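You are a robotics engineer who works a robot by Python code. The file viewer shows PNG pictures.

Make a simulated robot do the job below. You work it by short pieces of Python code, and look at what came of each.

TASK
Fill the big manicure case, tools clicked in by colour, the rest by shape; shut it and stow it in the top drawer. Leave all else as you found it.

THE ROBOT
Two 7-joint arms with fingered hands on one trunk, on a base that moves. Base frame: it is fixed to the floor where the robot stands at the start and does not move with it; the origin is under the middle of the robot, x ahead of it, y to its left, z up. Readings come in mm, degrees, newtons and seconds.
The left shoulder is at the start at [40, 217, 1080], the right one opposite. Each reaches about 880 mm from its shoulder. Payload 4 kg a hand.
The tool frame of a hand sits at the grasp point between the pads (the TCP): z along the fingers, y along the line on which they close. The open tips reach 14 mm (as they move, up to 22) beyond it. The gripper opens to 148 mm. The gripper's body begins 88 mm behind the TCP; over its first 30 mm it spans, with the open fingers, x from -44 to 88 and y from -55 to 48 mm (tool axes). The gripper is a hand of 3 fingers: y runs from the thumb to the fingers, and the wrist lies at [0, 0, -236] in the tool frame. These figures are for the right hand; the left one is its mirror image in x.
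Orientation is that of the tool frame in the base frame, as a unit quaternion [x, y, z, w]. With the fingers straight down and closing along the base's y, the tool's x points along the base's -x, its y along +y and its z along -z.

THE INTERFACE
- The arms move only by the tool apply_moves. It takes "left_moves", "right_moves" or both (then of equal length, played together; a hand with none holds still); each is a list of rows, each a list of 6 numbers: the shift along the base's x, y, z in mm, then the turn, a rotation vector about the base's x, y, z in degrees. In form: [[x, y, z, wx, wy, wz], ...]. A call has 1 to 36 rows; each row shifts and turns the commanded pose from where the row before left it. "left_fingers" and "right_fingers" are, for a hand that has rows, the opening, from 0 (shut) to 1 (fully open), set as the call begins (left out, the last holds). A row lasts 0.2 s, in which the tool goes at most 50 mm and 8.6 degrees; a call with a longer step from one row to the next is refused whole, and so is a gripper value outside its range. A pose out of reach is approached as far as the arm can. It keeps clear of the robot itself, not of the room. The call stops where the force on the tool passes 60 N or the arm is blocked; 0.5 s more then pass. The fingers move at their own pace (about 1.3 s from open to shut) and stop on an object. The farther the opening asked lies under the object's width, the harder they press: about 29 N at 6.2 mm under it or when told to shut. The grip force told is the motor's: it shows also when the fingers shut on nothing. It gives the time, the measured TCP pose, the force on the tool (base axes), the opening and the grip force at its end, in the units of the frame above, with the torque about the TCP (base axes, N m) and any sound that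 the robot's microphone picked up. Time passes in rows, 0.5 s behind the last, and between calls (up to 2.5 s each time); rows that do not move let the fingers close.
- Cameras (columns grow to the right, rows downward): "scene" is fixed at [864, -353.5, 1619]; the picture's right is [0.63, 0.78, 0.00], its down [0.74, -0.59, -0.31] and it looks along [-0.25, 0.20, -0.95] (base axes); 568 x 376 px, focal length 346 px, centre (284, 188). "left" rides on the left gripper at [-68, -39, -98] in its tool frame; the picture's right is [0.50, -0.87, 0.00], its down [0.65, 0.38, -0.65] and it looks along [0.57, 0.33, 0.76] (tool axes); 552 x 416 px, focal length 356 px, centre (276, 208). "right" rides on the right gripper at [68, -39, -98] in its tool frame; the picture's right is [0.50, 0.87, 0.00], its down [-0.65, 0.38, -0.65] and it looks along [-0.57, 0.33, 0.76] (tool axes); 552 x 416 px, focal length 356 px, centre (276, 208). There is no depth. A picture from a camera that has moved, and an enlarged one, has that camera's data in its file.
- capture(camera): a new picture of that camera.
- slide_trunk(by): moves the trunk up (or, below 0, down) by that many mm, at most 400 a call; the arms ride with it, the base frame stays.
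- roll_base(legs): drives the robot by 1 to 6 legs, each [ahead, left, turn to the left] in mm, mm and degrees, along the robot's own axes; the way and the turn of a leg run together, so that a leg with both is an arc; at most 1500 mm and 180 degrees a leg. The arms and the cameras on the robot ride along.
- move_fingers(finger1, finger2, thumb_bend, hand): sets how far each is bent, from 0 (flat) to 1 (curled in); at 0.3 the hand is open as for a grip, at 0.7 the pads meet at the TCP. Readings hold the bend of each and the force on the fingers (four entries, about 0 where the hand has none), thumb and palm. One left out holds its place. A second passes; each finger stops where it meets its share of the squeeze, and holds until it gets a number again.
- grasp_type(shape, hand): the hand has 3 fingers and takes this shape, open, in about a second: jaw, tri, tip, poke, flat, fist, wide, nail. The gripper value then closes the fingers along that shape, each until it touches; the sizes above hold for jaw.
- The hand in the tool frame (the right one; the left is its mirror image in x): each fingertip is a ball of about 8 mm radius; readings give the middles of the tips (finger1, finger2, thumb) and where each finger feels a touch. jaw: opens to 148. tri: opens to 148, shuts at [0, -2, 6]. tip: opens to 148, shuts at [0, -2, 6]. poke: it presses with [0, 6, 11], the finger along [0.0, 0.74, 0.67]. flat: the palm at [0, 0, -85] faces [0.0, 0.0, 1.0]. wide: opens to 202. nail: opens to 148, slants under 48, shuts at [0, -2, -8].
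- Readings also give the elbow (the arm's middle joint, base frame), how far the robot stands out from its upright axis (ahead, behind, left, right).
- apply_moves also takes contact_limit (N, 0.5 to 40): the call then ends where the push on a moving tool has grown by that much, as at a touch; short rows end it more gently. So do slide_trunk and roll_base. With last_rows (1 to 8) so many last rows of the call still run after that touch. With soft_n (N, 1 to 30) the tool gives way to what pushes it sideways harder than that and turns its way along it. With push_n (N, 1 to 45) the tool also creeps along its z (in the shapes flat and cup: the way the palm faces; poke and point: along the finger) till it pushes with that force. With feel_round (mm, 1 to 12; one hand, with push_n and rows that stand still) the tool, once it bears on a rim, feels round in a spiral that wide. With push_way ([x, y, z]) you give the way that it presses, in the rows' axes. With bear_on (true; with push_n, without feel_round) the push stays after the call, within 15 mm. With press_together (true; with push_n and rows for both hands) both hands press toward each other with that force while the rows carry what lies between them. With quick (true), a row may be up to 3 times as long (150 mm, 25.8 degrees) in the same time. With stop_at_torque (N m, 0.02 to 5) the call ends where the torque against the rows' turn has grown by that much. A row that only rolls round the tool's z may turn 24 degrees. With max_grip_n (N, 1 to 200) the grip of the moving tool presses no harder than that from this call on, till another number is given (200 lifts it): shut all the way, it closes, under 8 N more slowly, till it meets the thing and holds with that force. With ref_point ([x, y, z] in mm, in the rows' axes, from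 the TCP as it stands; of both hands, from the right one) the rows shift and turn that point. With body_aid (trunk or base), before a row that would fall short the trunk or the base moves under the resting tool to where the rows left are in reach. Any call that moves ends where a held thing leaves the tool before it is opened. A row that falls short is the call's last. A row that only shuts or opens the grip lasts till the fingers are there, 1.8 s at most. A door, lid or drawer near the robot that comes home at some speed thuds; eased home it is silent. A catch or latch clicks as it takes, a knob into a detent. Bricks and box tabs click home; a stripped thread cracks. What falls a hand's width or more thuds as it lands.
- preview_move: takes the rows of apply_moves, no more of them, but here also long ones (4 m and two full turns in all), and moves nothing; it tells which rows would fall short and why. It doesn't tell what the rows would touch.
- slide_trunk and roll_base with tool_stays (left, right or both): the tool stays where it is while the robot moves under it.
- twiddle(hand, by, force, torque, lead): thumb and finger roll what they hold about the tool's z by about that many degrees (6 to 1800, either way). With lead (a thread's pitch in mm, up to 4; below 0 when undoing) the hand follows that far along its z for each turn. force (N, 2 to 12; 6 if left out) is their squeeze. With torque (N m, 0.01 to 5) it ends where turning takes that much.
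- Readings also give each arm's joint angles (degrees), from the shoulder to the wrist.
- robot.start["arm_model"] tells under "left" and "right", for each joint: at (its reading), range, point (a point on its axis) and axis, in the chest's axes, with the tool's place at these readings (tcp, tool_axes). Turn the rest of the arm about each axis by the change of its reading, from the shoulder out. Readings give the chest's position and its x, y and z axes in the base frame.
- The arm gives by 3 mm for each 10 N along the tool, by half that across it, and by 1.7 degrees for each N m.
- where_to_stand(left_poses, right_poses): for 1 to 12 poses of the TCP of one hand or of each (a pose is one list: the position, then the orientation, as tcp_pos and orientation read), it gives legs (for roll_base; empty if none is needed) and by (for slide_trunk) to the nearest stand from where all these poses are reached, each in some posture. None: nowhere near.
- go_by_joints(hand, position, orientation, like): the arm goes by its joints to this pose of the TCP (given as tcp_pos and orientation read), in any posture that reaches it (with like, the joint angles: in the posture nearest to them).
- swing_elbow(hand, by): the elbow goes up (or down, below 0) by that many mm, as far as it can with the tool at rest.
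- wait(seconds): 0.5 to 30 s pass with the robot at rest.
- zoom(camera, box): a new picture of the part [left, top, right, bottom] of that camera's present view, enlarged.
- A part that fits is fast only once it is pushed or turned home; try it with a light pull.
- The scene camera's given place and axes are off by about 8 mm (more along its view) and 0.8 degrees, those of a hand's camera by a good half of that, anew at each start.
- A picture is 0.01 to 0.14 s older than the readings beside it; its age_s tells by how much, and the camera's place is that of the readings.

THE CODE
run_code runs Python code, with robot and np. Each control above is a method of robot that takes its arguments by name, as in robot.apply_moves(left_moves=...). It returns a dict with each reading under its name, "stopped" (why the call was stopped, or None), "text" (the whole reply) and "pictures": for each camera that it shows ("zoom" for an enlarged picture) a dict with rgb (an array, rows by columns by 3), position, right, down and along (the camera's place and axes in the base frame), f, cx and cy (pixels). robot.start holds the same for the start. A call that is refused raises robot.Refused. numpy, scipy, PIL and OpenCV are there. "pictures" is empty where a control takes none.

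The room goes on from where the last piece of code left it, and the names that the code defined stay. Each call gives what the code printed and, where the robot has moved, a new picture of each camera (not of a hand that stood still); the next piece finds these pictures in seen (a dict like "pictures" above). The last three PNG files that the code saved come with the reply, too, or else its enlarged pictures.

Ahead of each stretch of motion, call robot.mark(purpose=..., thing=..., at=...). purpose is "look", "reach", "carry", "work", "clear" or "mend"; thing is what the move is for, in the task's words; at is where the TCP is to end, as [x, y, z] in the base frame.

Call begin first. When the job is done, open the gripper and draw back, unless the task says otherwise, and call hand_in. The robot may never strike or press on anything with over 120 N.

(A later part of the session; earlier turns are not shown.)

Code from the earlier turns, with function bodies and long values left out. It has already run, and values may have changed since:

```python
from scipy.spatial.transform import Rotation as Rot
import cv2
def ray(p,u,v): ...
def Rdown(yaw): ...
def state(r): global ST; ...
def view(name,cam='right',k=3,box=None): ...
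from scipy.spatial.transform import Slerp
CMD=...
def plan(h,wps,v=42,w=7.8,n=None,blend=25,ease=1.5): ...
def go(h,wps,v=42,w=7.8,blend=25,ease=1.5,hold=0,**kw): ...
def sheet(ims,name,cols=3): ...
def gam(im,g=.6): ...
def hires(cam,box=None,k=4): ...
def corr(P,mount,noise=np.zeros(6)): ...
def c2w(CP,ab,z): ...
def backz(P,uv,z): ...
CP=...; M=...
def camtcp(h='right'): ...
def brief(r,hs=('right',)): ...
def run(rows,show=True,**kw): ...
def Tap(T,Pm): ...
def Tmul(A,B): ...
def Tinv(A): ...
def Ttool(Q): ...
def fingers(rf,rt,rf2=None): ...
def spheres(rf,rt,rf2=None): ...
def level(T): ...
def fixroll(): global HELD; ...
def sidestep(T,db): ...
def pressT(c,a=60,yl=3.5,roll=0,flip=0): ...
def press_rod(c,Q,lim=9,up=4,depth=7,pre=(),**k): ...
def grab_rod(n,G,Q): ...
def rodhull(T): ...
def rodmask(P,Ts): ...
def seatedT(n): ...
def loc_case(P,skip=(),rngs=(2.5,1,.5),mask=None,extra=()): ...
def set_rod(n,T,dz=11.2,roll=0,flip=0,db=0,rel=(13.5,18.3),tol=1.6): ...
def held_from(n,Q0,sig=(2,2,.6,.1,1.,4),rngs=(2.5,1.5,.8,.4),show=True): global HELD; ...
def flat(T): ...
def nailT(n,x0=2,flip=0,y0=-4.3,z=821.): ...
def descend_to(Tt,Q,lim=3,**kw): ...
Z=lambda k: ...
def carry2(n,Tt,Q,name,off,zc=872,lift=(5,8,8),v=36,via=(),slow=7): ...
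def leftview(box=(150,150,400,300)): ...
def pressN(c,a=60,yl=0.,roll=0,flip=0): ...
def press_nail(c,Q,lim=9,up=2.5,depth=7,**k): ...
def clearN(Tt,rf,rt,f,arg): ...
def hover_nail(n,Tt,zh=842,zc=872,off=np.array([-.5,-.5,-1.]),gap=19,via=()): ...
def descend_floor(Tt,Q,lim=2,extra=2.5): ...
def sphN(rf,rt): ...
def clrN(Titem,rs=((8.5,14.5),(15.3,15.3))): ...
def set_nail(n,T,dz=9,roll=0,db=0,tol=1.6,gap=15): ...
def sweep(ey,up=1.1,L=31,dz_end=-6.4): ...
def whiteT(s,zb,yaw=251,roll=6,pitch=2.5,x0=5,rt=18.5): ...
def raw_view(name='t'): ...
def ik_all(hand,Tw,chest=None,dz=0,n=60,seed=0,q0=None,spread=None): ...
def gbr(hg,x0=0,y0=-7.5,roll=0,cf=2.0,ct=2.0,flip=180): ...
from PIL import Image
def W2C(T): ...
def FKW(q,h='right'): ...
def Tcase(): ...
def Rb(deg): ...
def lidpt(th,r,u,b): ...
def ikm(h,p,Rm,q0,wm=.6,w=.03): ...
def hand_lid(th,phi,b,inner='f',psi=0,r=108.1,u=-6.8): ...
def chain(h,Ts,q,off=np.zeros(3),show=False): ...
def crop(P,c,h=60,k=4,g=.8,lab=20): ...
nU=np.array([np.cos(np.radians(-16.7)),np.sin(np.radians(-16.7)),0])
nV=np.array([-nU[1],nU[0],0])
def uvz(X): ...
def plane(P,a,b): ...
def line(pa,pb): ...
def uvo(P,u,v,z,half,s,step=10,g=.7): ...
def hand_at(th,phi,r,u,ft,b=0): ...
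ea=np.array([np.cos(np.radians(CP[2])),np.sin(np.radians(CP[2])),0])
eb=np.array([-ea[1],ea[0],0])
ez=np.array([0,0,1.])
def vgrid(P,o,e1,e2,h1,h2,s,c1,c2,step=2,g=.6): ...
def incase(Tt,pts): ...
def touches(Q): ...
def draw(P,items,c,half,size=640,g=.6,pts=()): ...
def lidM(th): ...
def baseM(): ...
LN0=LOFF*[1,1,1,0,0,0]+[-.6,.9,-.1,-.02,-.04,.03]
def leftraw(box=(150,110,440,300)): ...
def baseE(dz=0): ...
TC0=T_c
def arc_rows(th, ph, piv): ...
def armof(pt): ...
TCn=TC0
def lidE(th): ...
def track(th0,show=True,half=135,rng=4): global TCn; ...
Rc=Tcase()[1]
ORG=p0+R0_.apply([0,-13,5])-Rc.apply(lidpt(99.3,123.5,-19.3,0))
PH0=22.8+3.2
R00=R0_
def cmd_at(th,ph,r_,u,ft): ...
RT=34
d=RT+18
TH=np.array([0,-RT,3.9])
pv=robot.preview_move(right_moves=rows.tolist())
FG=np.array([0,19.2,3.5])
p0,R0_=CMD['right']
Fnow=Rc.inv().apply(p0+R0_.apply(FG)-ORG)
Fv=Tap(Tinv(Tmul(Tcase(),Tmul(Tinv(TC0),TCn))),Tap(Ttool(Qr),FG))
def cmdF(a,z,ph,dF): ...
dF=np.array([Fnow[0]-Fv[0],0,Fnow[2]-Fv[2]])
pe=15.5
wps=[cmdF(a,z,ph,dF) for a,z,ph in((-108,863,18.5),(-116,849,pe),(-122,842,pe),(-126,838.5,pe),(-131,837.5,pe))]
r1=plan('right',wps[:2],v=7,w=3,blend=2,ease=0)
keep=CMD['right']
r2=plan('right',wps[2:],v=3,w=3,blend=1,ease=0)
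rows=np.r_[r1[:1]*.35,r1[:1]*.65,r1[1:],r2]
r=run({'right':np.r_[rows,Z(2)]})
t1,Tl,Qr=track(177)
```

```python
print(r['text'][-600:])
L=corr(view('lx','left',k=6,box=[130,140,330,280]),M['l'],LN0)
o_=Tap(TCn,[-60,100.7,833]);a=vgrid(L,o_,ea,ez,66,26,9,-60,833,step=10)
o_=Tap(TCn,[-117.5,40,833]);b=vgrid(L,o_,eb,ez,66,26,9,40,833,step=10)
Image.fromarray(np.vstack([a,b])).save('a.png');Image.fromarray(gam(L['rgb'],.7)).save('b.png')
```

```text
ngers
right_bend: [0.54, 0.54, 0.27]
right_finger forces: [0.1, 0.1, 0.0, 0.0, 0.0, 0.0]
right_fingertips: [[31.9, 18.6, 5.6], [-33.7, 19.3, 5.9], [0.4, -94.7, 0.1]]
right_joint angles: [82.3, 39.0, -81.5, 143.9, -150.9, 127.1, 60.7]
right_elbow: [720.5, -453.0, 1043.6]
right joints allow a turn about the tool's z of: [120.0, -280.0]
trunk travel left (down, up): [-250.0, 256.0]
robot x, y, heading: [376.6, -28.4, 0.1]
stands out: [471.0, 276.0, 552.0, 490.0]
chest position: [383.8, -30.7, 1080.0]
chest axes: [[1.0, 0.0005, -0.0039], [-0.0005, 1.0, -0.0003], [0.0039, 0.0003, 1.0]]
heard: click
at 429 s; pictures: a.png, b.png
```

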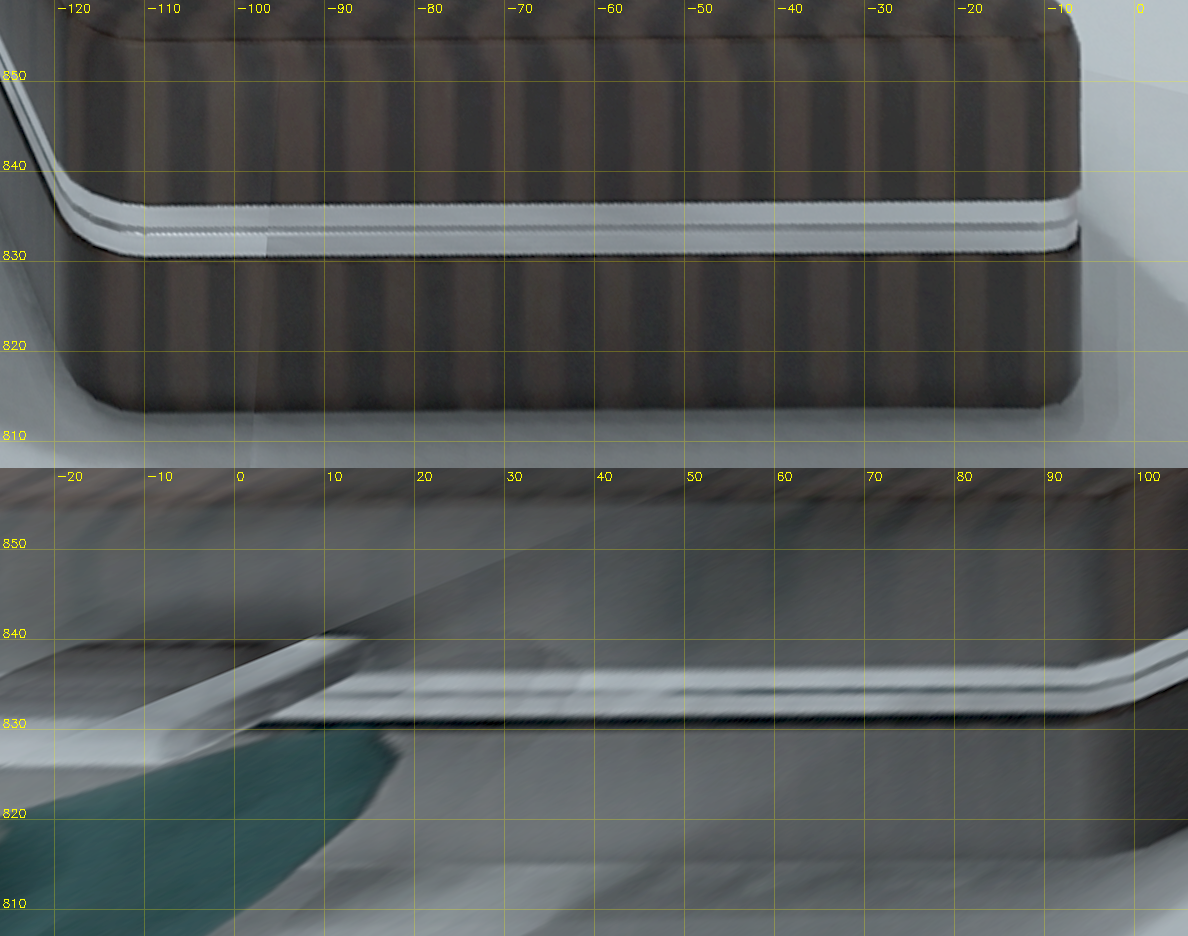

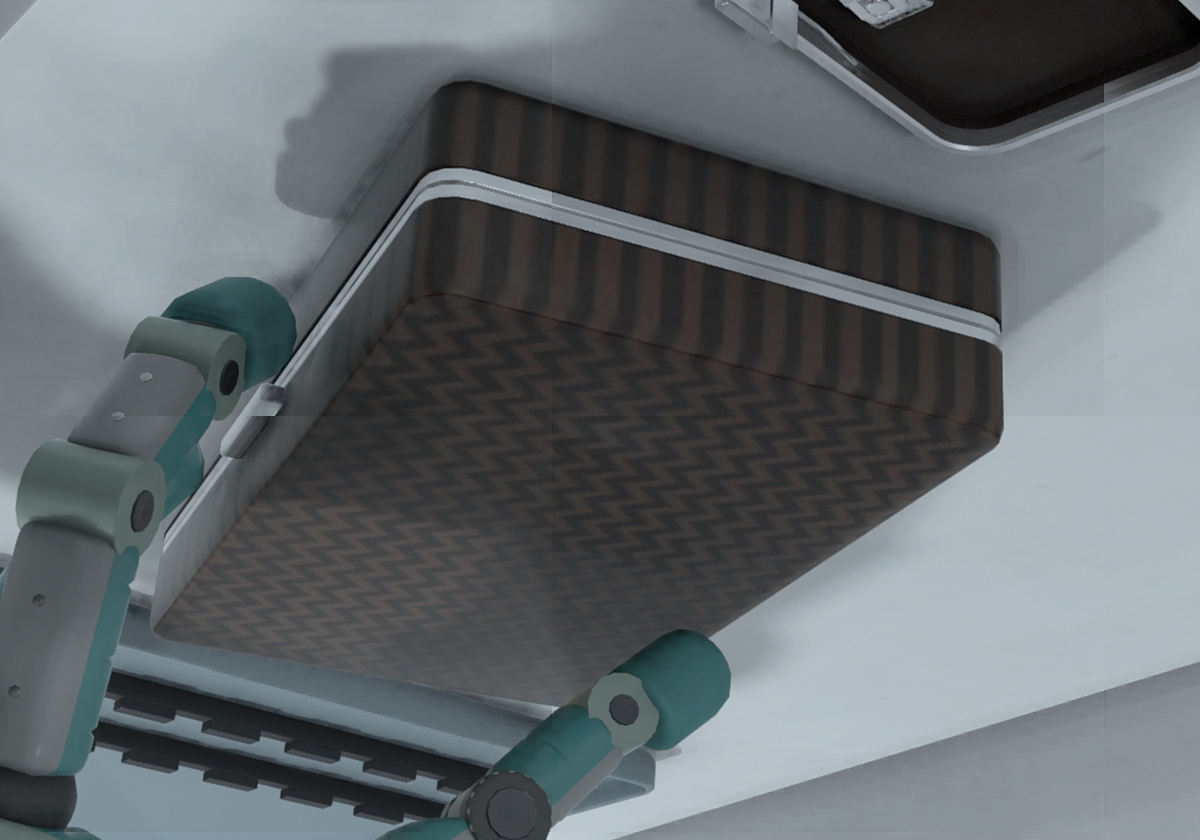

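```python
def toolray(u,v,left=False):
    rt=np.array([.5,.866,0]);dn=np.array([-.655,.378,-.655]);al=np.array([-.567,.327,.756]);o=np.array([68,-39,-98.])
    if left: u=552-u
    return o,al+rt*(u-276)/356.5+dn*(v-208)/356.5
def onplane(u,v,ang,side=8.5,left=False):
    o,d=toolray(u,v,left);e=np.array([np.cos(np.radians(ang)),np.sin(np.radians(ang)),0]);t=np.array([-e[1],e[0],0]);s=np.sign(o@t)*side
    X=o+d*(s-o@t)/(d@t);return round(X@e,1),round(X[2],1)
print('jaw 82: thumb',onplane(527.5,106.5,-90,left=True),onplane(532,202,-90,10,True),'finger',onplane(26,101.5,30,left=True),onplane(7,199,30,10,True))
print('r=28 thumb',onplane(178,134,-90),onplane(42,160,-90,10),'finger',onplane(420,116,30),onplane(540,165,30,10))
print('r=18.6 thumb',onplane(208,146,-90),onplane(85,172,-90,10),' r=44 finger',onplane(457,97,30),'r=68',onplane(534,70,30))
print('curled thumb',onplane(205,144,-90),onplane(86,171,-90,10))
sheet([np.ascontiguousarray(gam(cv2.resize(robot.capture(camera='left')['pictures']['left']['rgb'],None,fx=1.5,fy=1.5),.7)),gam(cv2.resize(robot.zoom(camera='scene',box=[260,150,420,290])['pictures']['zoom']['rgb'],(828,624)),.7)],'a.png',2)
```

```text
jaw 82: thumb (np.float64(70.8), np.float64(-21.5)) (np.float64(58.1), np.float64(-49.4)) finger (np.float64(71.6), np.float64(-19.8)) (np.float64(60.3), np.float64(-49.9))
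r=28 thumb (np.float64(37.9), np.float64(-4.6)) (np.float64(60.0), np.float64(-37.3)) finger (np.float64(51.2), np.float64(-6.6)) (np.float64(63.6), np.float64(-41.8))
r=18.6 thumb (np.float64(28.6), np.float64(-3.6)) (np.float64(52.2), np.float64(-36.0))  r=44 finger (np.float64(61.5), np.float64(-5.7)) r=68 (np.float64(78.5), np.float64(-9.4))
curled thumb (np.float64(29.6), np.float64(-3.3)) (np.float64(52.2), np.float64(-35.6))
at 429 s; pictures: a.png
```

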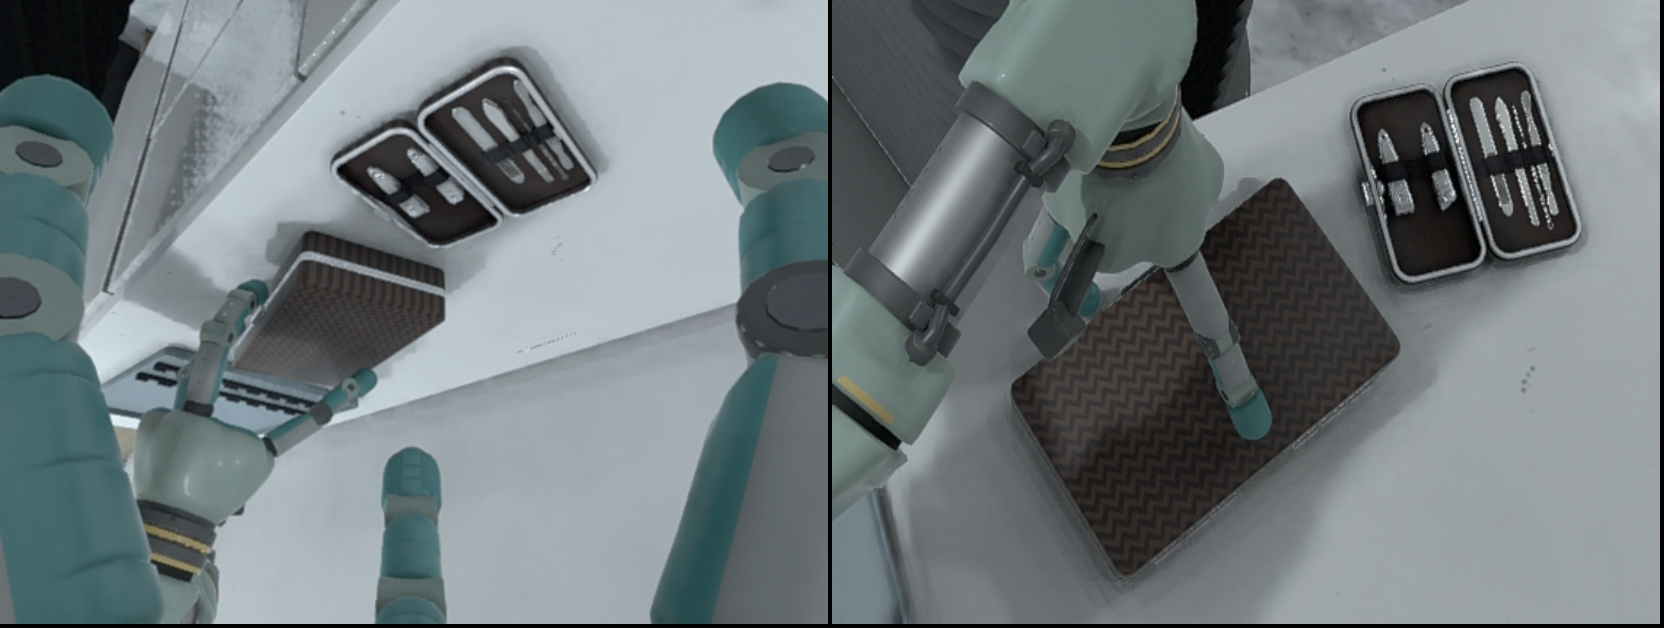

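```python
bx=np.array(ST['robot x, y, heading'][:2])
Pr=corr(robot.capture(camera='right')['pictures']['right'],M['r']);Pl=corr(robot.capture(camera='left')['pictures']['left'],M['l'],LN0);Ps=robot.capture(camera='scene')['pictures']['scene']
def tang(P,u,v):
    o,d=ray(P,u,v);e=d[:2]/np.linalg.norm(d[:2]);s=(bx-o[:2])@e;X=o+d*s/np.linalg.norm(d[:2]);return (X[:2]-bx).round(),round(np.linalg.norm(X[:2]-bx)),round(X[2])
print('right',[tang(Pr,*p) for p in((325,320),(316,400),(420,277),(500,237))]);print('left',[tang(Pl,*p) for p in((128,2),(108,45),(95,80))])
for z in (850,900,950):
    print(z,[(backz(Ps,np.array([[u/2,v/2]]),z)[0][:2]-bx).round().tolist() for u,v in((690,80),(733,130),(733,160),(718,200),(590,272),(545,275),(490,255),(440,180))])
print('base',[(backz(Ps,np.array([[u/2,v/2]]),z)[0][:2]-bx).round().tolist() for z in (200,300) for u,v in((432,330),(468,418),(680,335))])
print(robot.start.get('stands out'),[k for k in robot.start])
S=hires('scene',[200,0,400,220],k=4);Image.fromarray(gam(S['rgb'],.5)).save('a.png')
```

```text
right [(array([225., 107.]), 249, 650), (array([221., 108.]), 246, 750), (array([86., 84.]), 120, 495), (array([-5., -9.]), 11, 415)]
left [(array([276., -34.]), 278, 668), (array([269., -39.]), 272, 730), (array([266., -41.]), 269, 775)]
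850 [[61.0, 231.0], [157.0, 221.0], [192.0, 189.0], [224.0, 133.0], [200.0, -60.0], [169.0, -106.0], [104.0, -142.0], [-23.0, -128.0]]
900 [[89.0, 195.0], [179.0, 185.0], [211.0, 155.0], [241.0, 103.0], [219.0, -77.0], [189.0, -120.0], [129.0, -154.0], [10.0, -141.0]]
950 [[116.0, 158.0], [200.0, 150.0], [230.0, 122.0], [258.0, 73.0], [238.0, -94.0], [210.0, -134.0], [154.0, -166.0], [43.0, -153.0]]
base [[-151.0, -198.0], [61.0, -255.0], [201.0, 221.0], [-106.0, -207.0], [91.0, -260.0], [221.0, 183.0]]
[544.0, 276.0, 373.0, 569.0] ['stopped', 'text', 'time_s', 'left_tcp_pos', 'left_orientation', 'left_contact_force', 'left_moment', 'left_finger_gap', 'left_grip_force', 'left_shape', 'left_bend', 'left_finger forces', 'left_fingertips', 'left_joint angles', 'left_elbow', 'right_tcp_pos', 'right_orientation', 'right_contact_force', 'right_moment', 'right_finger_gap', 'right_grip_force', 'right_shape', 'right_bend', 'right_finger forces', 'right_fingertips', 'right_joint angles', 'right_elbow', 'trunk travel left (down, up)', 'robot x, y, heading', 'stands out', 'chest position', 'chest axes', 'pictures', 'arm_model']
at 429 s; pictures: a.png
```

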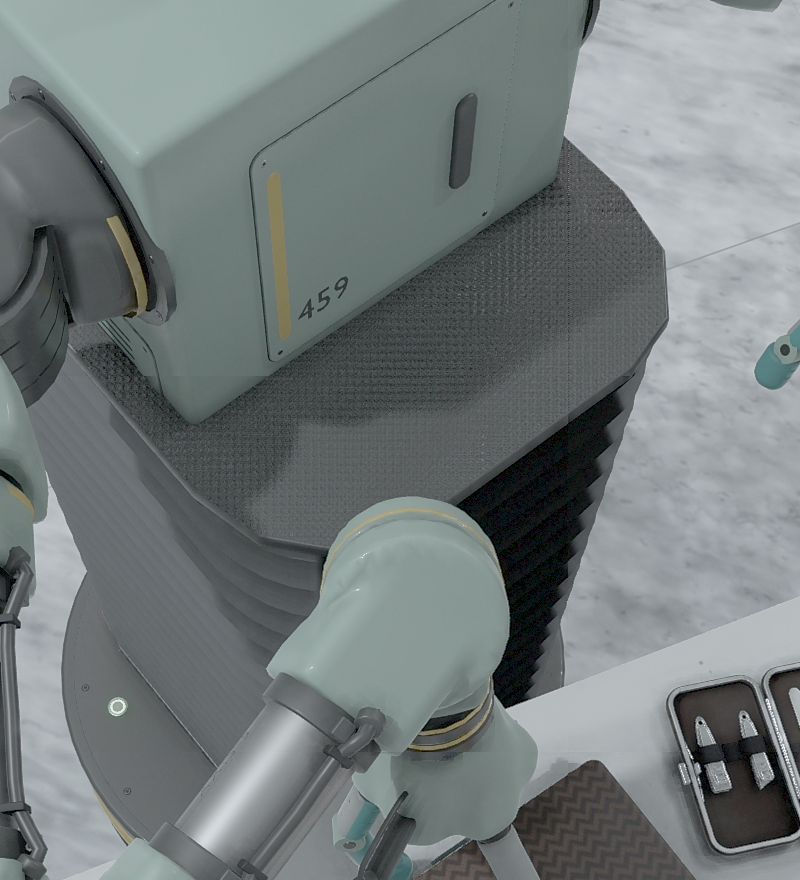

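```python
def UV(u,v,z): return nU*u+nV*v+[0,0,z]
def Rpit(phi,yaw): return Rot.from_rotvec(-nV*np.radians(phi))*Rdown(yaw)
def interp(Ts,n=4):
    out=[]
    for a,b in zip(Ts,Ts[1:]):
        sl=Slerp([0,1],Rot.concatenate([a[1],b[1]]));out+=[(a[0]+(b[0]-a[0])*s,sl(s)) for s in np.linspace(0,1,n+1)[1:]]
    return out
c=np.array(ST['chest position']);A=np.array(ST['chest axes']).T
offb=np.array([-222,28,0.])
for yaw,bb in ((-4,-63),(176,63)):
    Ts=[(CMD['right'][0]+offb,CMD['right'][1]),(np.array([600,-330,930.]),Rdown(60)),(c2w(CP,[-59,bb],900)[0],Rdown(yaw)),(c2w(CP,[-59,bb],830)[0],Rdown(yaw)),(UV(580,18+bb,880),Rdown(yaw-13)),(UV(580,18+bb,610),Rdown(yaw-13))]
    I=interp(Ts);o_,q=chain('right',I,np.array(ST['right_joint angles']),offb);print(yaw,o_[3::4],q.round(),(FKW(q)[2][3]+offb).round())
Ts=[(CMD['left'][0]+offb,CMD['left'][1]),(CMD['left'][0]+offb+[20,-20,-130],CMD['left'][1]),(UV(600,150,720),Rpit(30,73)),(UV(620,150,690),Rpit(30,73)),(UV(620,150,730),Rpit(42,73)),(UV(650,150,765),Rpit(20,73)),(UV(470,160,765),Rpit(0,73))]
o_,q=chain('left',interp(Ts),np.array(ST['left_joint angles']),offb);print(o_[3::4],q.round())
Image.fromarray(np.zeros((8,8,3),np.uint8)).save('s.png')
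```

```text
-4 [(0, 33), (0, 21), (0, 24), (0, 16), (0, 10)] [  50.   44.  -82.  111. -154.   98.  145.] [ 416. -452.  904.]
176 [(0, 33), (0, 33), (0, 34), (0, 29), (0, 19)] [  63.   25.  -97.   99. -145.   92.  -21.] [ 501. -347.  922.]
[(0, 7), (0, 0), (0, 4), (18, 0), (0, 18), (0, 21)] [ 105.    8. -124.  123. -112.   64.   78.]
at 429 s; pictures: s.png
```

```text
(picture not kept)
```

```python
def Rlean(phi,az,yaw):
    # hand leans by phi so that the fingers point toward azimuth az (from the cabinet's normal, + to the left)
    ax=Rot.from_euler('z',az,degrees=True).apply(-nV);return Rot.from_rotvec(ax*np.radians(phi))*Rdown(yaw)
q0L=np.array(ST['left_joint angles']);T0L=(CMD['left'][0]+offb,CMD['left'][1])
for dz in (0,-120):
  for v_ in (150,50):
    for phi,az in ((25,0),(35,0),(35,-25),(45,-35),(45,-50)):
        Ts=[(T0L[0]+[0,0,dz],T0L[1]),(UV(600,v_,740),Rlean(phi*.7,az,73+az*.5)),(UV(630,v_,730),Rlean(phi,az,73+az*.5))]
        o_,q=chain('left',interp(Ts,3),q0L,offb+[0,0,dz]);print(dz,v_,phi,az,o_[-1],q.round(),(FKW(q,'left')[2][3]+offb+[0,0,dz]).round())
Image.fromarray(np.zeros((8,8,3),np.uint8)).save('s.png')
```

```text
0 150 25 0 (0, 11) [  83.   11. -108.  106. -153.   84.   64.] [ 557.  257. 1029.]
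0 150 35 0 (0, 0) [  90.    7. -122.  112. -164.   79.   86.] [ 562.  237. 1066.]
0 150 35 -25 (0, 3) [  74.   22. -101.  112. -161.   71.   55.] [532. 326. 980.]
0 150 45 -35 (0, 0) [  63.   29.  -91.  113. -164.   59.   46.] [493. 367. 927.]
0 150 45 -50 (0, 24) [  58.   31.  -82.  107. -140.   53.   21.] [480. 376. 912.]
0 50 25 0 (0, 14) [  84.   -4. -109.   97. -150.   87.   69.] [ 556.  158. 1032.]
0 50 35 0 (0, 3) [  88.   -7. -118.  103. -161.   85.   86.] [ 555.  144. 1053.]
0 50 35 -25 (0, 2) [  80.    5. -109.  106. -162.   73.   68.] [ 555.  221. 1005.]
0 50 45 -35 (17, 0) [  75.   13. -106.  107. -164.   59.   66.] [545. 266. 979.]
0 50 45 -50 (0, 12) [  64.   17.  -91.  105. -152.   55.   41.] [517. 296. 921.]
-120 150 25 0 (0, 19) [  92.   13.  -95.  111. -145.   98.   54.] [559. 270. 968.]
-120 150 35 0 (0, 9) [  96.   13. -104.  119. -155.   93.   68.] [558. 270. 989.]
-120 150 35 -25 (0, 14) [  84.   23.  -90.  119. -150.   84.   47.] [542. 332. 923.]
-120 150 45 -35 (0, 11) [  75.   30.  -84.  122. -153.   72.   43.] [518. 371. 876.]
-120 150 45 -50 (0, 29) [  68.   31.  -73.  115. -135.   69.   21.] [503. 379. 845.]
-120 50 25 0 (0, 20) [  93.   -2.  -96.  102. -144.   99.   60.] [560. 170. 976.]
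-120 50 35 0 (0, 12) [  98.   -3. -105.  109. -152.   95.   75.] [ 558.  165. 1002.]
-120 50 35 -25 (0, 13) [  89.    7.  -96.  113. -151.   85.   59.] [563. 231. 949.]
-120 50 45 -35 (0, 5) [  82.   14.  -94.  118. -159.   75.   59.] [555. 274. 909.]
-120 50 45 -50 (0, 19) [  73.   18.  -82.  113. -145.   70.   37.] [540. 297. 859.]
at 429 s; pictures: s.png
```

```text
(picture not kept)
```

```python
p0,R0_=CMD['right']
robot.mark(purpose='clear',thing='big manicure case',at=[822,-350,930])
r=go('right',[(p0+[0,0,50],None),(np.array([822,-350,930.]),Rdown(62))],v=36,blend=30,ease=2,right_fingers=1.0,max_grip_n=200)
if not r['stopped']:
    robot.mark(purpose='reach',thing='top drawer',at=(CMD['left'][0]+offb).tolist())
    r=state(robot.roll_base(legs=[[-222,28,0]]));brief(r,('right','left'));print(ST['robot x, y, heading'],ST['chest position'],r['stopped'])
    for h in ('left','right'): CMD[h]=list(camtcp(h))
Image.fromarray(np.zeros((8,8,3),np.uint8)).save('s.png')
```

```text
right t 432.3 tcp [ 820.69 -349.27  930.94] err [-1.31  0.73  0.94] rot [0.17 0.15 0.03] F [1.3, -0.5, -0.6] gap 147.5 grip 0.1 stopped None
   tips [[71.0, 40.9, 5.8], [-70.8, 40.8, 5.3], [0.2, -81.6, 6.3]] ff [0.0, 0.0, 0.0, 0.0, 0.1, 0.1]
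right t 434.5 tcp [ 597.34 -322.16  932.15] err [-224.66   27.84    2.15] rot [ 0.11 -0.01 -0.03] F [0.4, 0.0, -0.1] gap 147.5 grip 0.1 stopped None
   tips [[71.0, 40.9, 5.8], [-70.8, 40.8, 5.3], [0.2, -81.6, 6.3]] ff [0.1, 0.0, 0.0, 0.1, 0.0, 0.0]
left t 434.5 tcp [514.11 145.93 963.26] err [-224.19   30.83    1.88] rot [ 0.08 -0.02 -0.18] F [-1.3, 0.1, 0.7] gap 147.7 grip 0.0 stopped None
   tips [[-70.2, 40.7, 5.8], [71.3, 40.9, 5.7], [0.1, -82.0, 5.9]] ff [0.0, 0.0, 0.1, 0.0, 0.0, 0.1]
[155.3, -1.5, 0.1] [158.9, -1.6, 1079.4] None
at 434 s; pictures: scene, right, left, s.png
```

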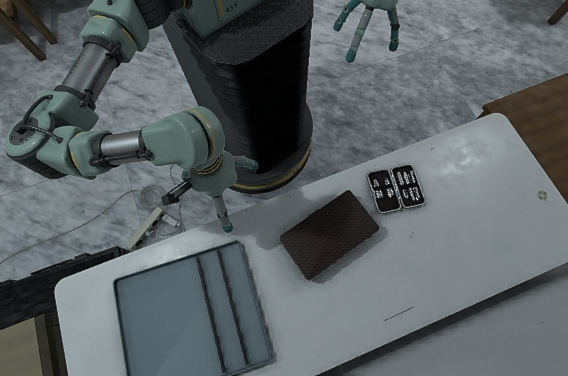

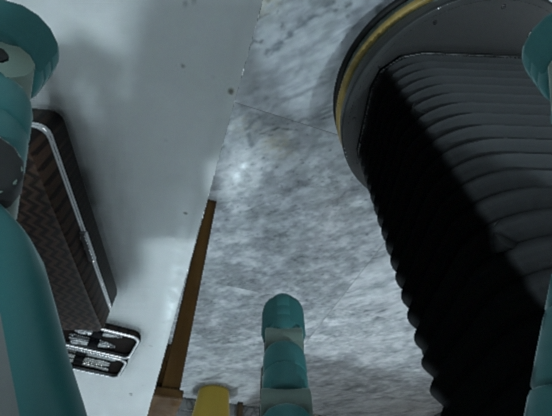

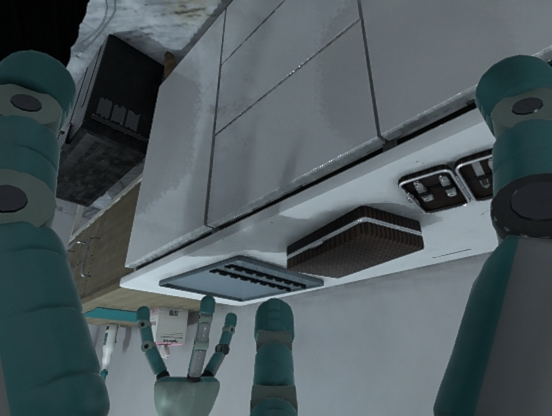

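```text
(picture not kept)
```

```python
LA=corr(view('la','left',k=6,box=[180,100,460,260]),M['l'],LN0);print(uvz(LA['position']))
def cropat(P,X,half,size=640,g=.55): return draw(P,[],X,half,size,g)
sheet([cropat(LA,UV(705,205,775),40,700),cropat(LA,UV(705,-160,775),50,700)],'a.png',2)
a=uvo(LA,715,190,766,(40,100),8,g=.5);b=uvo(LA,715,-130,766,(40,100),8,g=.5)
Image.fromarray(np.vstack([a,b])).save('b.png')
```

```text
[ 373.28  374.78 1022.73]
at 434 s; pictures: a.png, b.png
```

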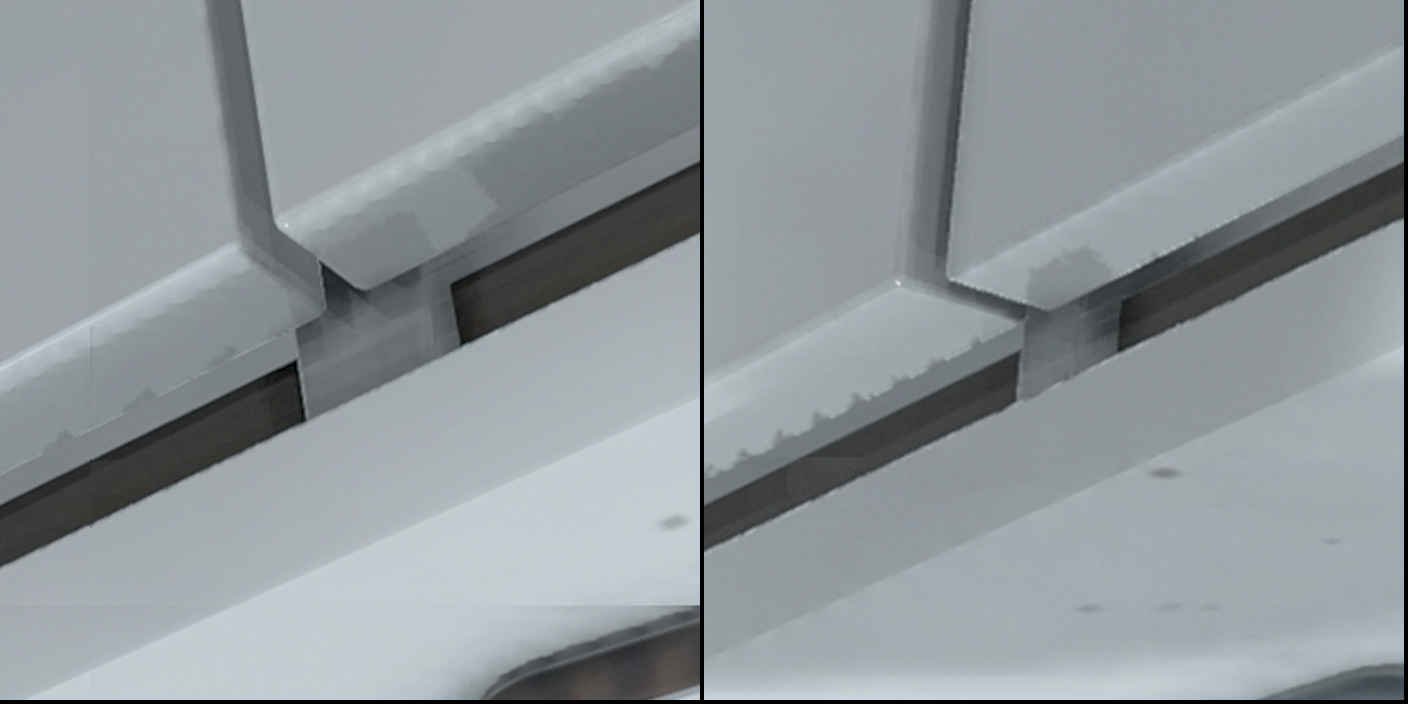

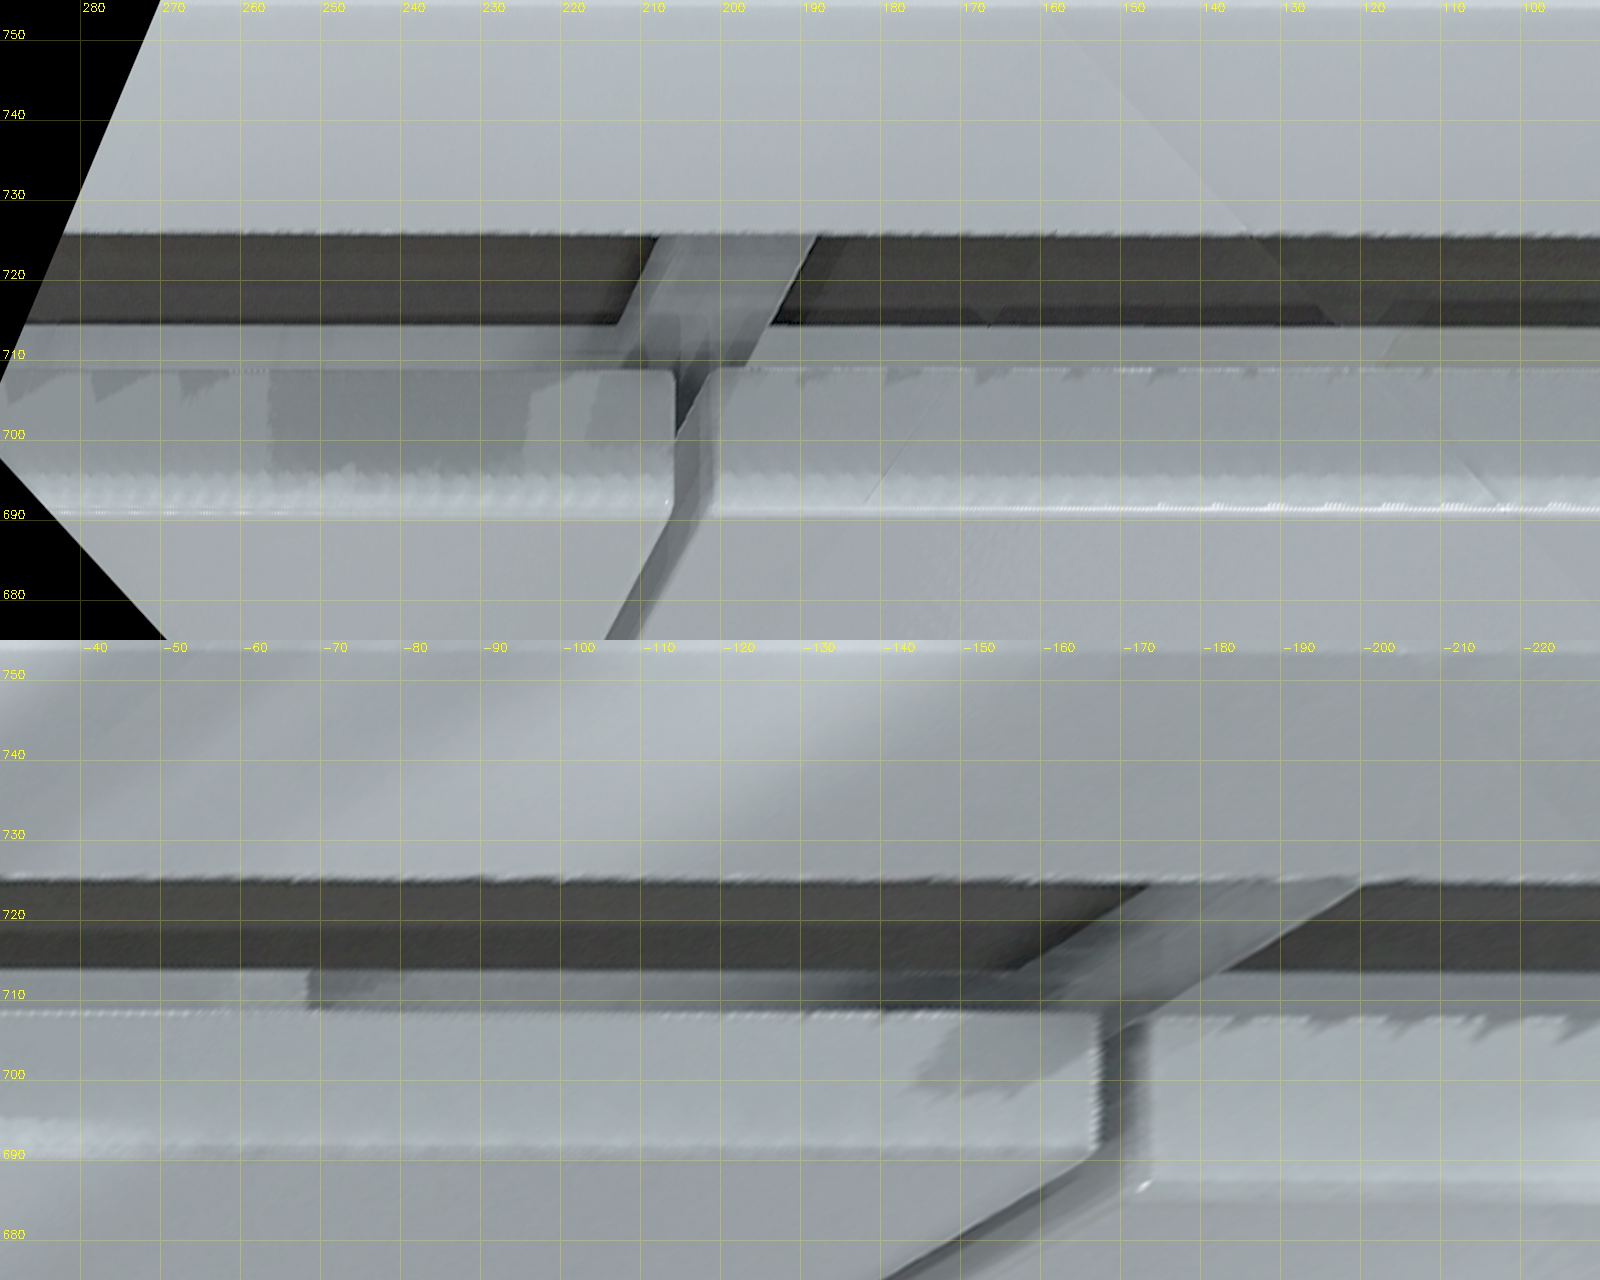

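```python
c=np.array(ST['chest position']);A=np.array(ST['chest axes']).T
THL=np.array([0,-82,5.9]);Rp=Rlean(24,-5,73)
def thumbpose(u,v,z,R,tip=None): return (UV(u,v,z)-R.apply(THL if tip is None else tip),R)
Tp=thumbpose(672,120,735,Rp);Tm=thumbpose(640,135,770,Rp)
rows=plan('left',[Tm,Tp],v=36,blend=25,ease=2)
pv=robot.preview_move(left_moves=np.r_[rows,np.tile(np.r_[nU*10,0,0,0],(3,1))].tolist());print(len(rows),pv['text'])
if 'every row is in reach' in pv['text']:
    robot.mark(purpose='reach',thing='top drawer',at=Tp[0].tolist())
    r=run({'left':rows});print(ST['left_joint angles'],uvz(Tap(camtcp('left'),np.array(ST['left_fingertips'][2]))))
PR0=corr(view('pr','right',k=3),M['r'])
Image.fromarray(gam(PR0['rgb'],.6)).resize((1104,832)).save('a.png')
```

```text
14 every row is in reach
left fingertips at the last pose, as now bent (base frame): [[621.0, 11.0, 682.0], [578.0, -124.0, 687.0], [707.0, -89.0, 734.0]]
left t 437.7 tcp [603.49 -57.81 706.31] err [-0.56 -1.89 -0.84] rot [ 0.23  0.18 -0.01] F [0.1, -0.9, 0.9] gap 147.7 grip 0.0 stopped None
   tips [[-70.2, 40.7, 5.8], [71.3, 40.9, 5.7], [0.1, -82.0, 5.9]] ff [0.1, 0.0, 0.0, 0.0, 0.0, 0.0]
[77.3, 9.2, -106.4, 109.8, -159.7, 90.4, 66.4] [672.12 117.83 733.83]
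at 438 s; pictures: scene, left, a.png
```

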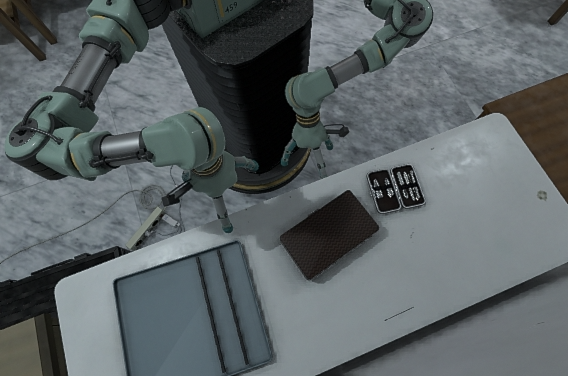

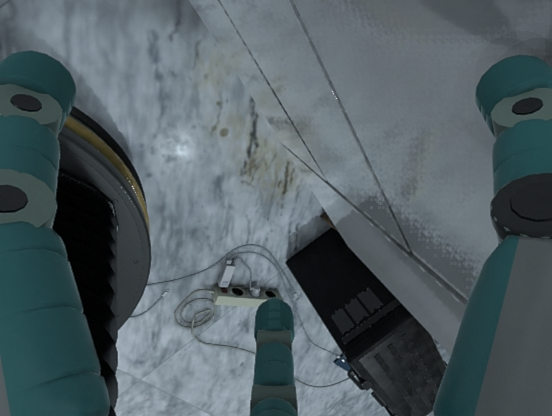

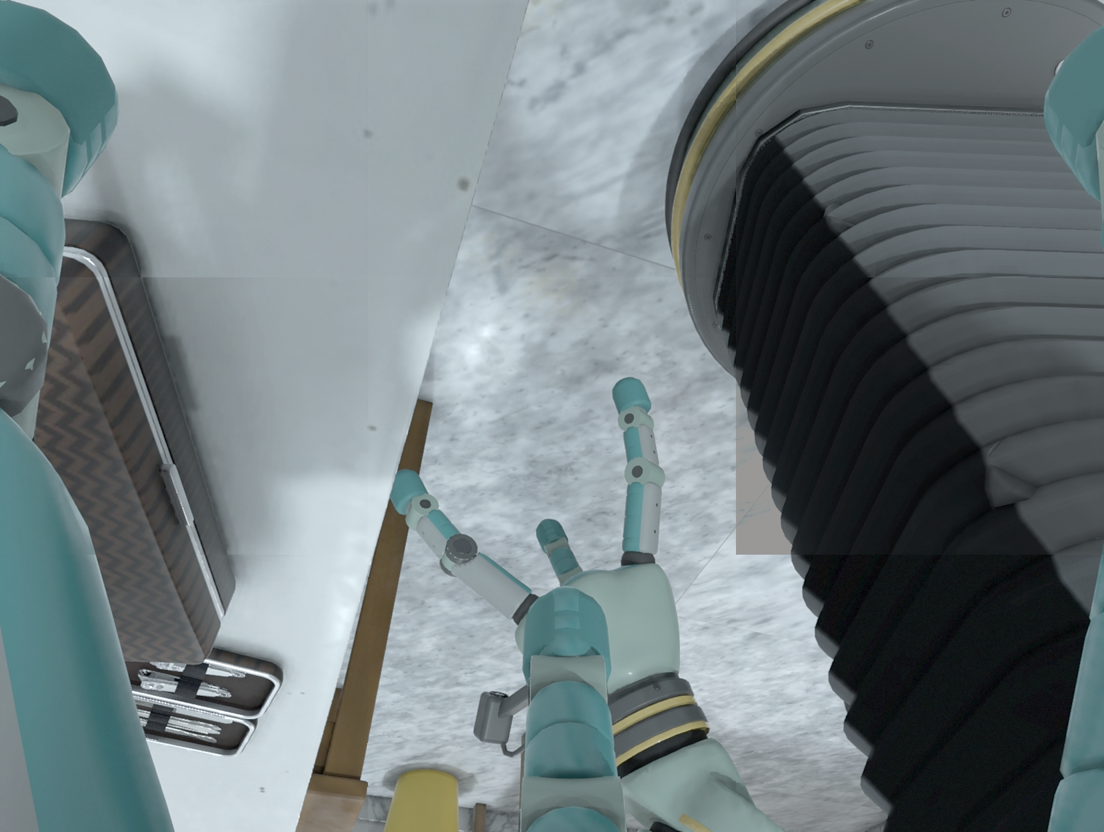

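```python
LB0=corr(view('lb0','left',k=3),M['l'],LN0)
robot.mark(purpose='work',thing='top drawer',at=(CMD['left'][0]+nU*16).tolist())
rows=np.array([np.r_[nU*s,0,0,0] for s in (3,3,2,2,2,2,2,2,2,2)])
r=run({'left':rows},contact_limit=12)
print(uvz(Tap(camtcp('left'),np.array(ST['left_fingertips'][2]))),r.get('left_touch'),r.get('heard'),ST['left_bend'])
LB1=corr(view('lb1','left',k=3),M['l'],LN0)
sheet([cropat(P_,UV(690,-165,562),40,600) for P_ in (LB0,LB1)],'a.png',2)
```

```text
left t 440.0 tcp [612.21 -59.7  705.33] err [0. 0. 0.] rot [ 0.14 -0.09  0.1 ] F [-9.7, 2.7, -2.8] gap 147.3 grip 0.2 stopped stopped in row 9 (left hand): the force on the tool changed by as much as was asked; the commanded pose now lies on the row's line, as far along as the tool got
   tips [[-70.2, 40.7, 5.8], [71.3, 40.9, 5.7], [-0.6, -79.2, 6.9]] ff [0.0, 0.0, 0.1, 0.0, 9.2, 0.0]
  >> left_touch: [-, -, [-3.7, -86.9, 13.2]]
  >> stopped in row 9 (left hand): the force on the tool changed by as much as was asked; the commanded pose now lies on the row's line, as far along as the tool got
[678.72 119.33 731.17] [None, None, [-3.7, -86.9, 13.2]] None [0.3, 0.3, 0.31]
at 440 s; pictures: scene, left, a.png
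```

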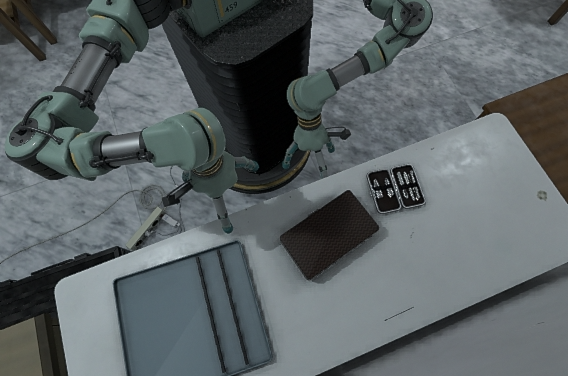

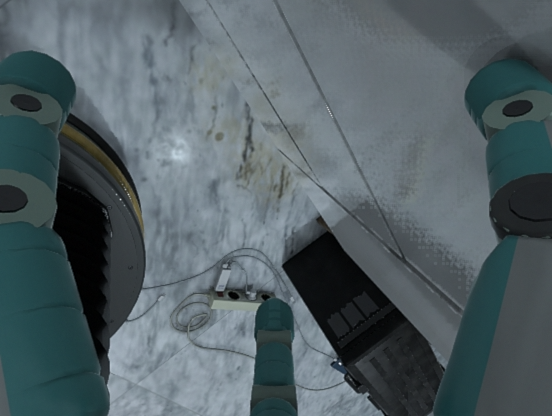

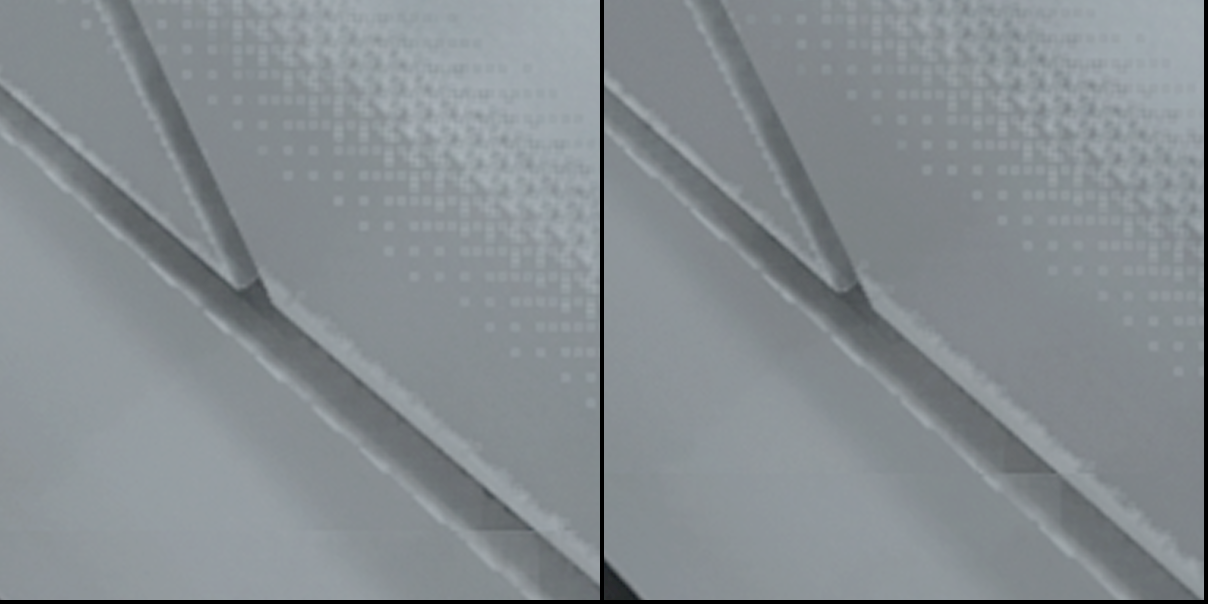

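```python
rows=np.array([np.r_[nU*s,0,0,0] for s in (2,2,2,1.5,1.5,1.5,1.5,1.5)])
r=run({'left':rows},contact_limit=16)
print(uvz(Tap(camtcp('left'),np.array(ST['left_fingertips'][2]))),r.get('left_touch'),r.get('heard'),ST['left_bend'])
LB2=corr(view('lb2','left',k=3),M['l'],LN0)
sheet([cropat(P_,UV(690,-165,562),30,500) for P_ in (LB0,LB1,LB2)],'a.png',3)
```

```text
left t 442.2 tcp [608.73 -59.   703.13] err [0. 0. 0.] rot [0.37 0.14 0.13] F [-14.7, 4.3, -5.7] gap 147.8 grip 0.0 stopped stopped in row 8 (left hand): the force on the tool changed by as much as was asked; the commanded pose now lies on the row's line, as far along as the tool got
   tips [[-70.2, 40.7, 5.8], [71.3, 40.9, 5.7], [-0.1, -83.2, 5.4]] ff [0.0, 0.1, 0.1, 0.0, 15.7, 0.1]
  >> left_touch: [-, -, [-2.2, -89.3, 11.8]]
  >> stopped in row 8 (left hand): the force on the tool changed by as much as was asked; the commanded pose now lies on the row's line, as far along as the tool got
[678.38 118.53 731.58] [None, None, [-2.2, -89.3, 11.8]] None [0.3, 0.3, 0.29]
at 442 s; pictures: scene, a.png
```

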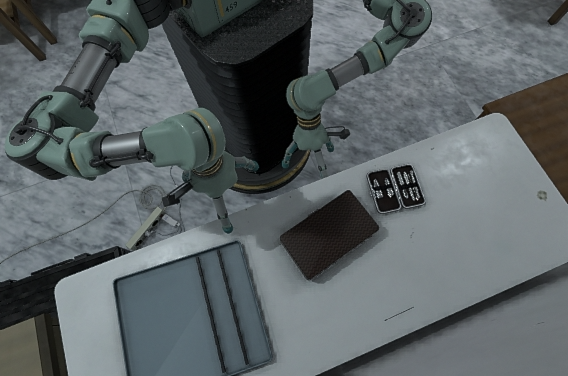

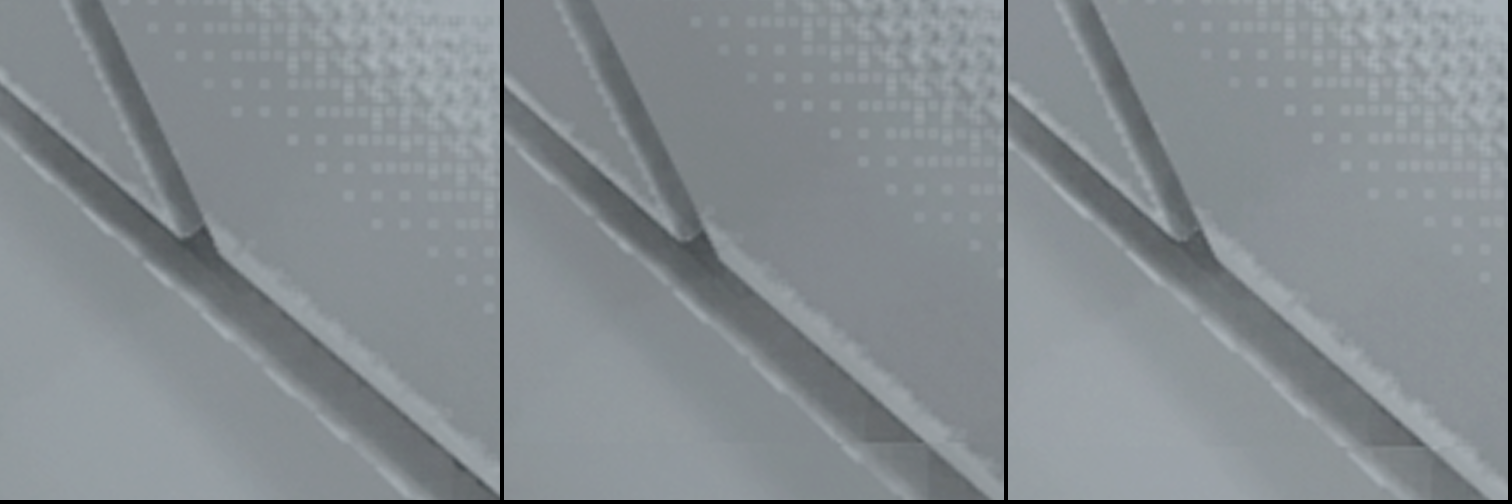

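```python
UF=686.6
robot.mark(purpose='reach',thing='top drawer',at=(CMD['left'][0]-nU*36).tolist())
rows=np.array([np.r_[-nU*s+[0,0,dz],0,0,0] for s,dz in ((5,0),(10,1),(12,2),(9,2))])
r=run({'left':rows})
r=state(robot.move_fingers(hand='left',thumb_bend=0.0));brief(r,('left',));print(ST['left_bend'])
r=state(robot.wait(seconds=.5));print(ST['left_bend'],ST['left_fingertips'],uvz(Tap(camtcp('left'),np.array(ST['left_fingertips'][2]))))
LB3=corr(view('lb3','left',k=3),M['l'],LN0);PR=corr(view('pr','right',k=4,box=[150,180,400,400]),M['r'])
sheet([cropat(LB3,UV(690,-165,562),30,600),gam(cv2.resize(PR['rgb'],(682,600)),.6)],'a.png',2)
```

```text
left t 443.7 tcp [582.06 -49.83 711.83] err [ 7.81 -1.17  3.7 ] rot [0.09 0.03 0.22] F [0.0, 0.2, -0.5] gap 147.9 grip 0.0 stopped None
   tips [[-70.2, 40.7, 5.8], [71.3, 40.9, 5.7], [-0.1, -83.2, 5.4]] ff [0.1, 0.0, 0.0, 0.0, 0.1, 0.0]
left t 444.6 tcp [580.72 -47.9  710.9 ] err [6.47 0.75 2.77] rot [0.16 0.19 0.19] F [-0.03, 0.17, -0.13] gap 154.7 grip 0.0 stopped None
   tips [[-70.2, 40.7, 5.8], [71.3, 40.9, 5.7], [0.0, -111.5, -13.8]] ff [0.0, 0.0, 0.0, 0.1, 0.0, 0.0]
[0.3, 0.3, 0.0]
[0.3, 0.3, 0.0] [[-70.2, 40.7, 5.8], [71.3, 40.9, 5.7], [0.0, -111.5, -13.8]] [666.55 121.96 768.32]
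at 445 s; pictures: scene, left, a.png
```

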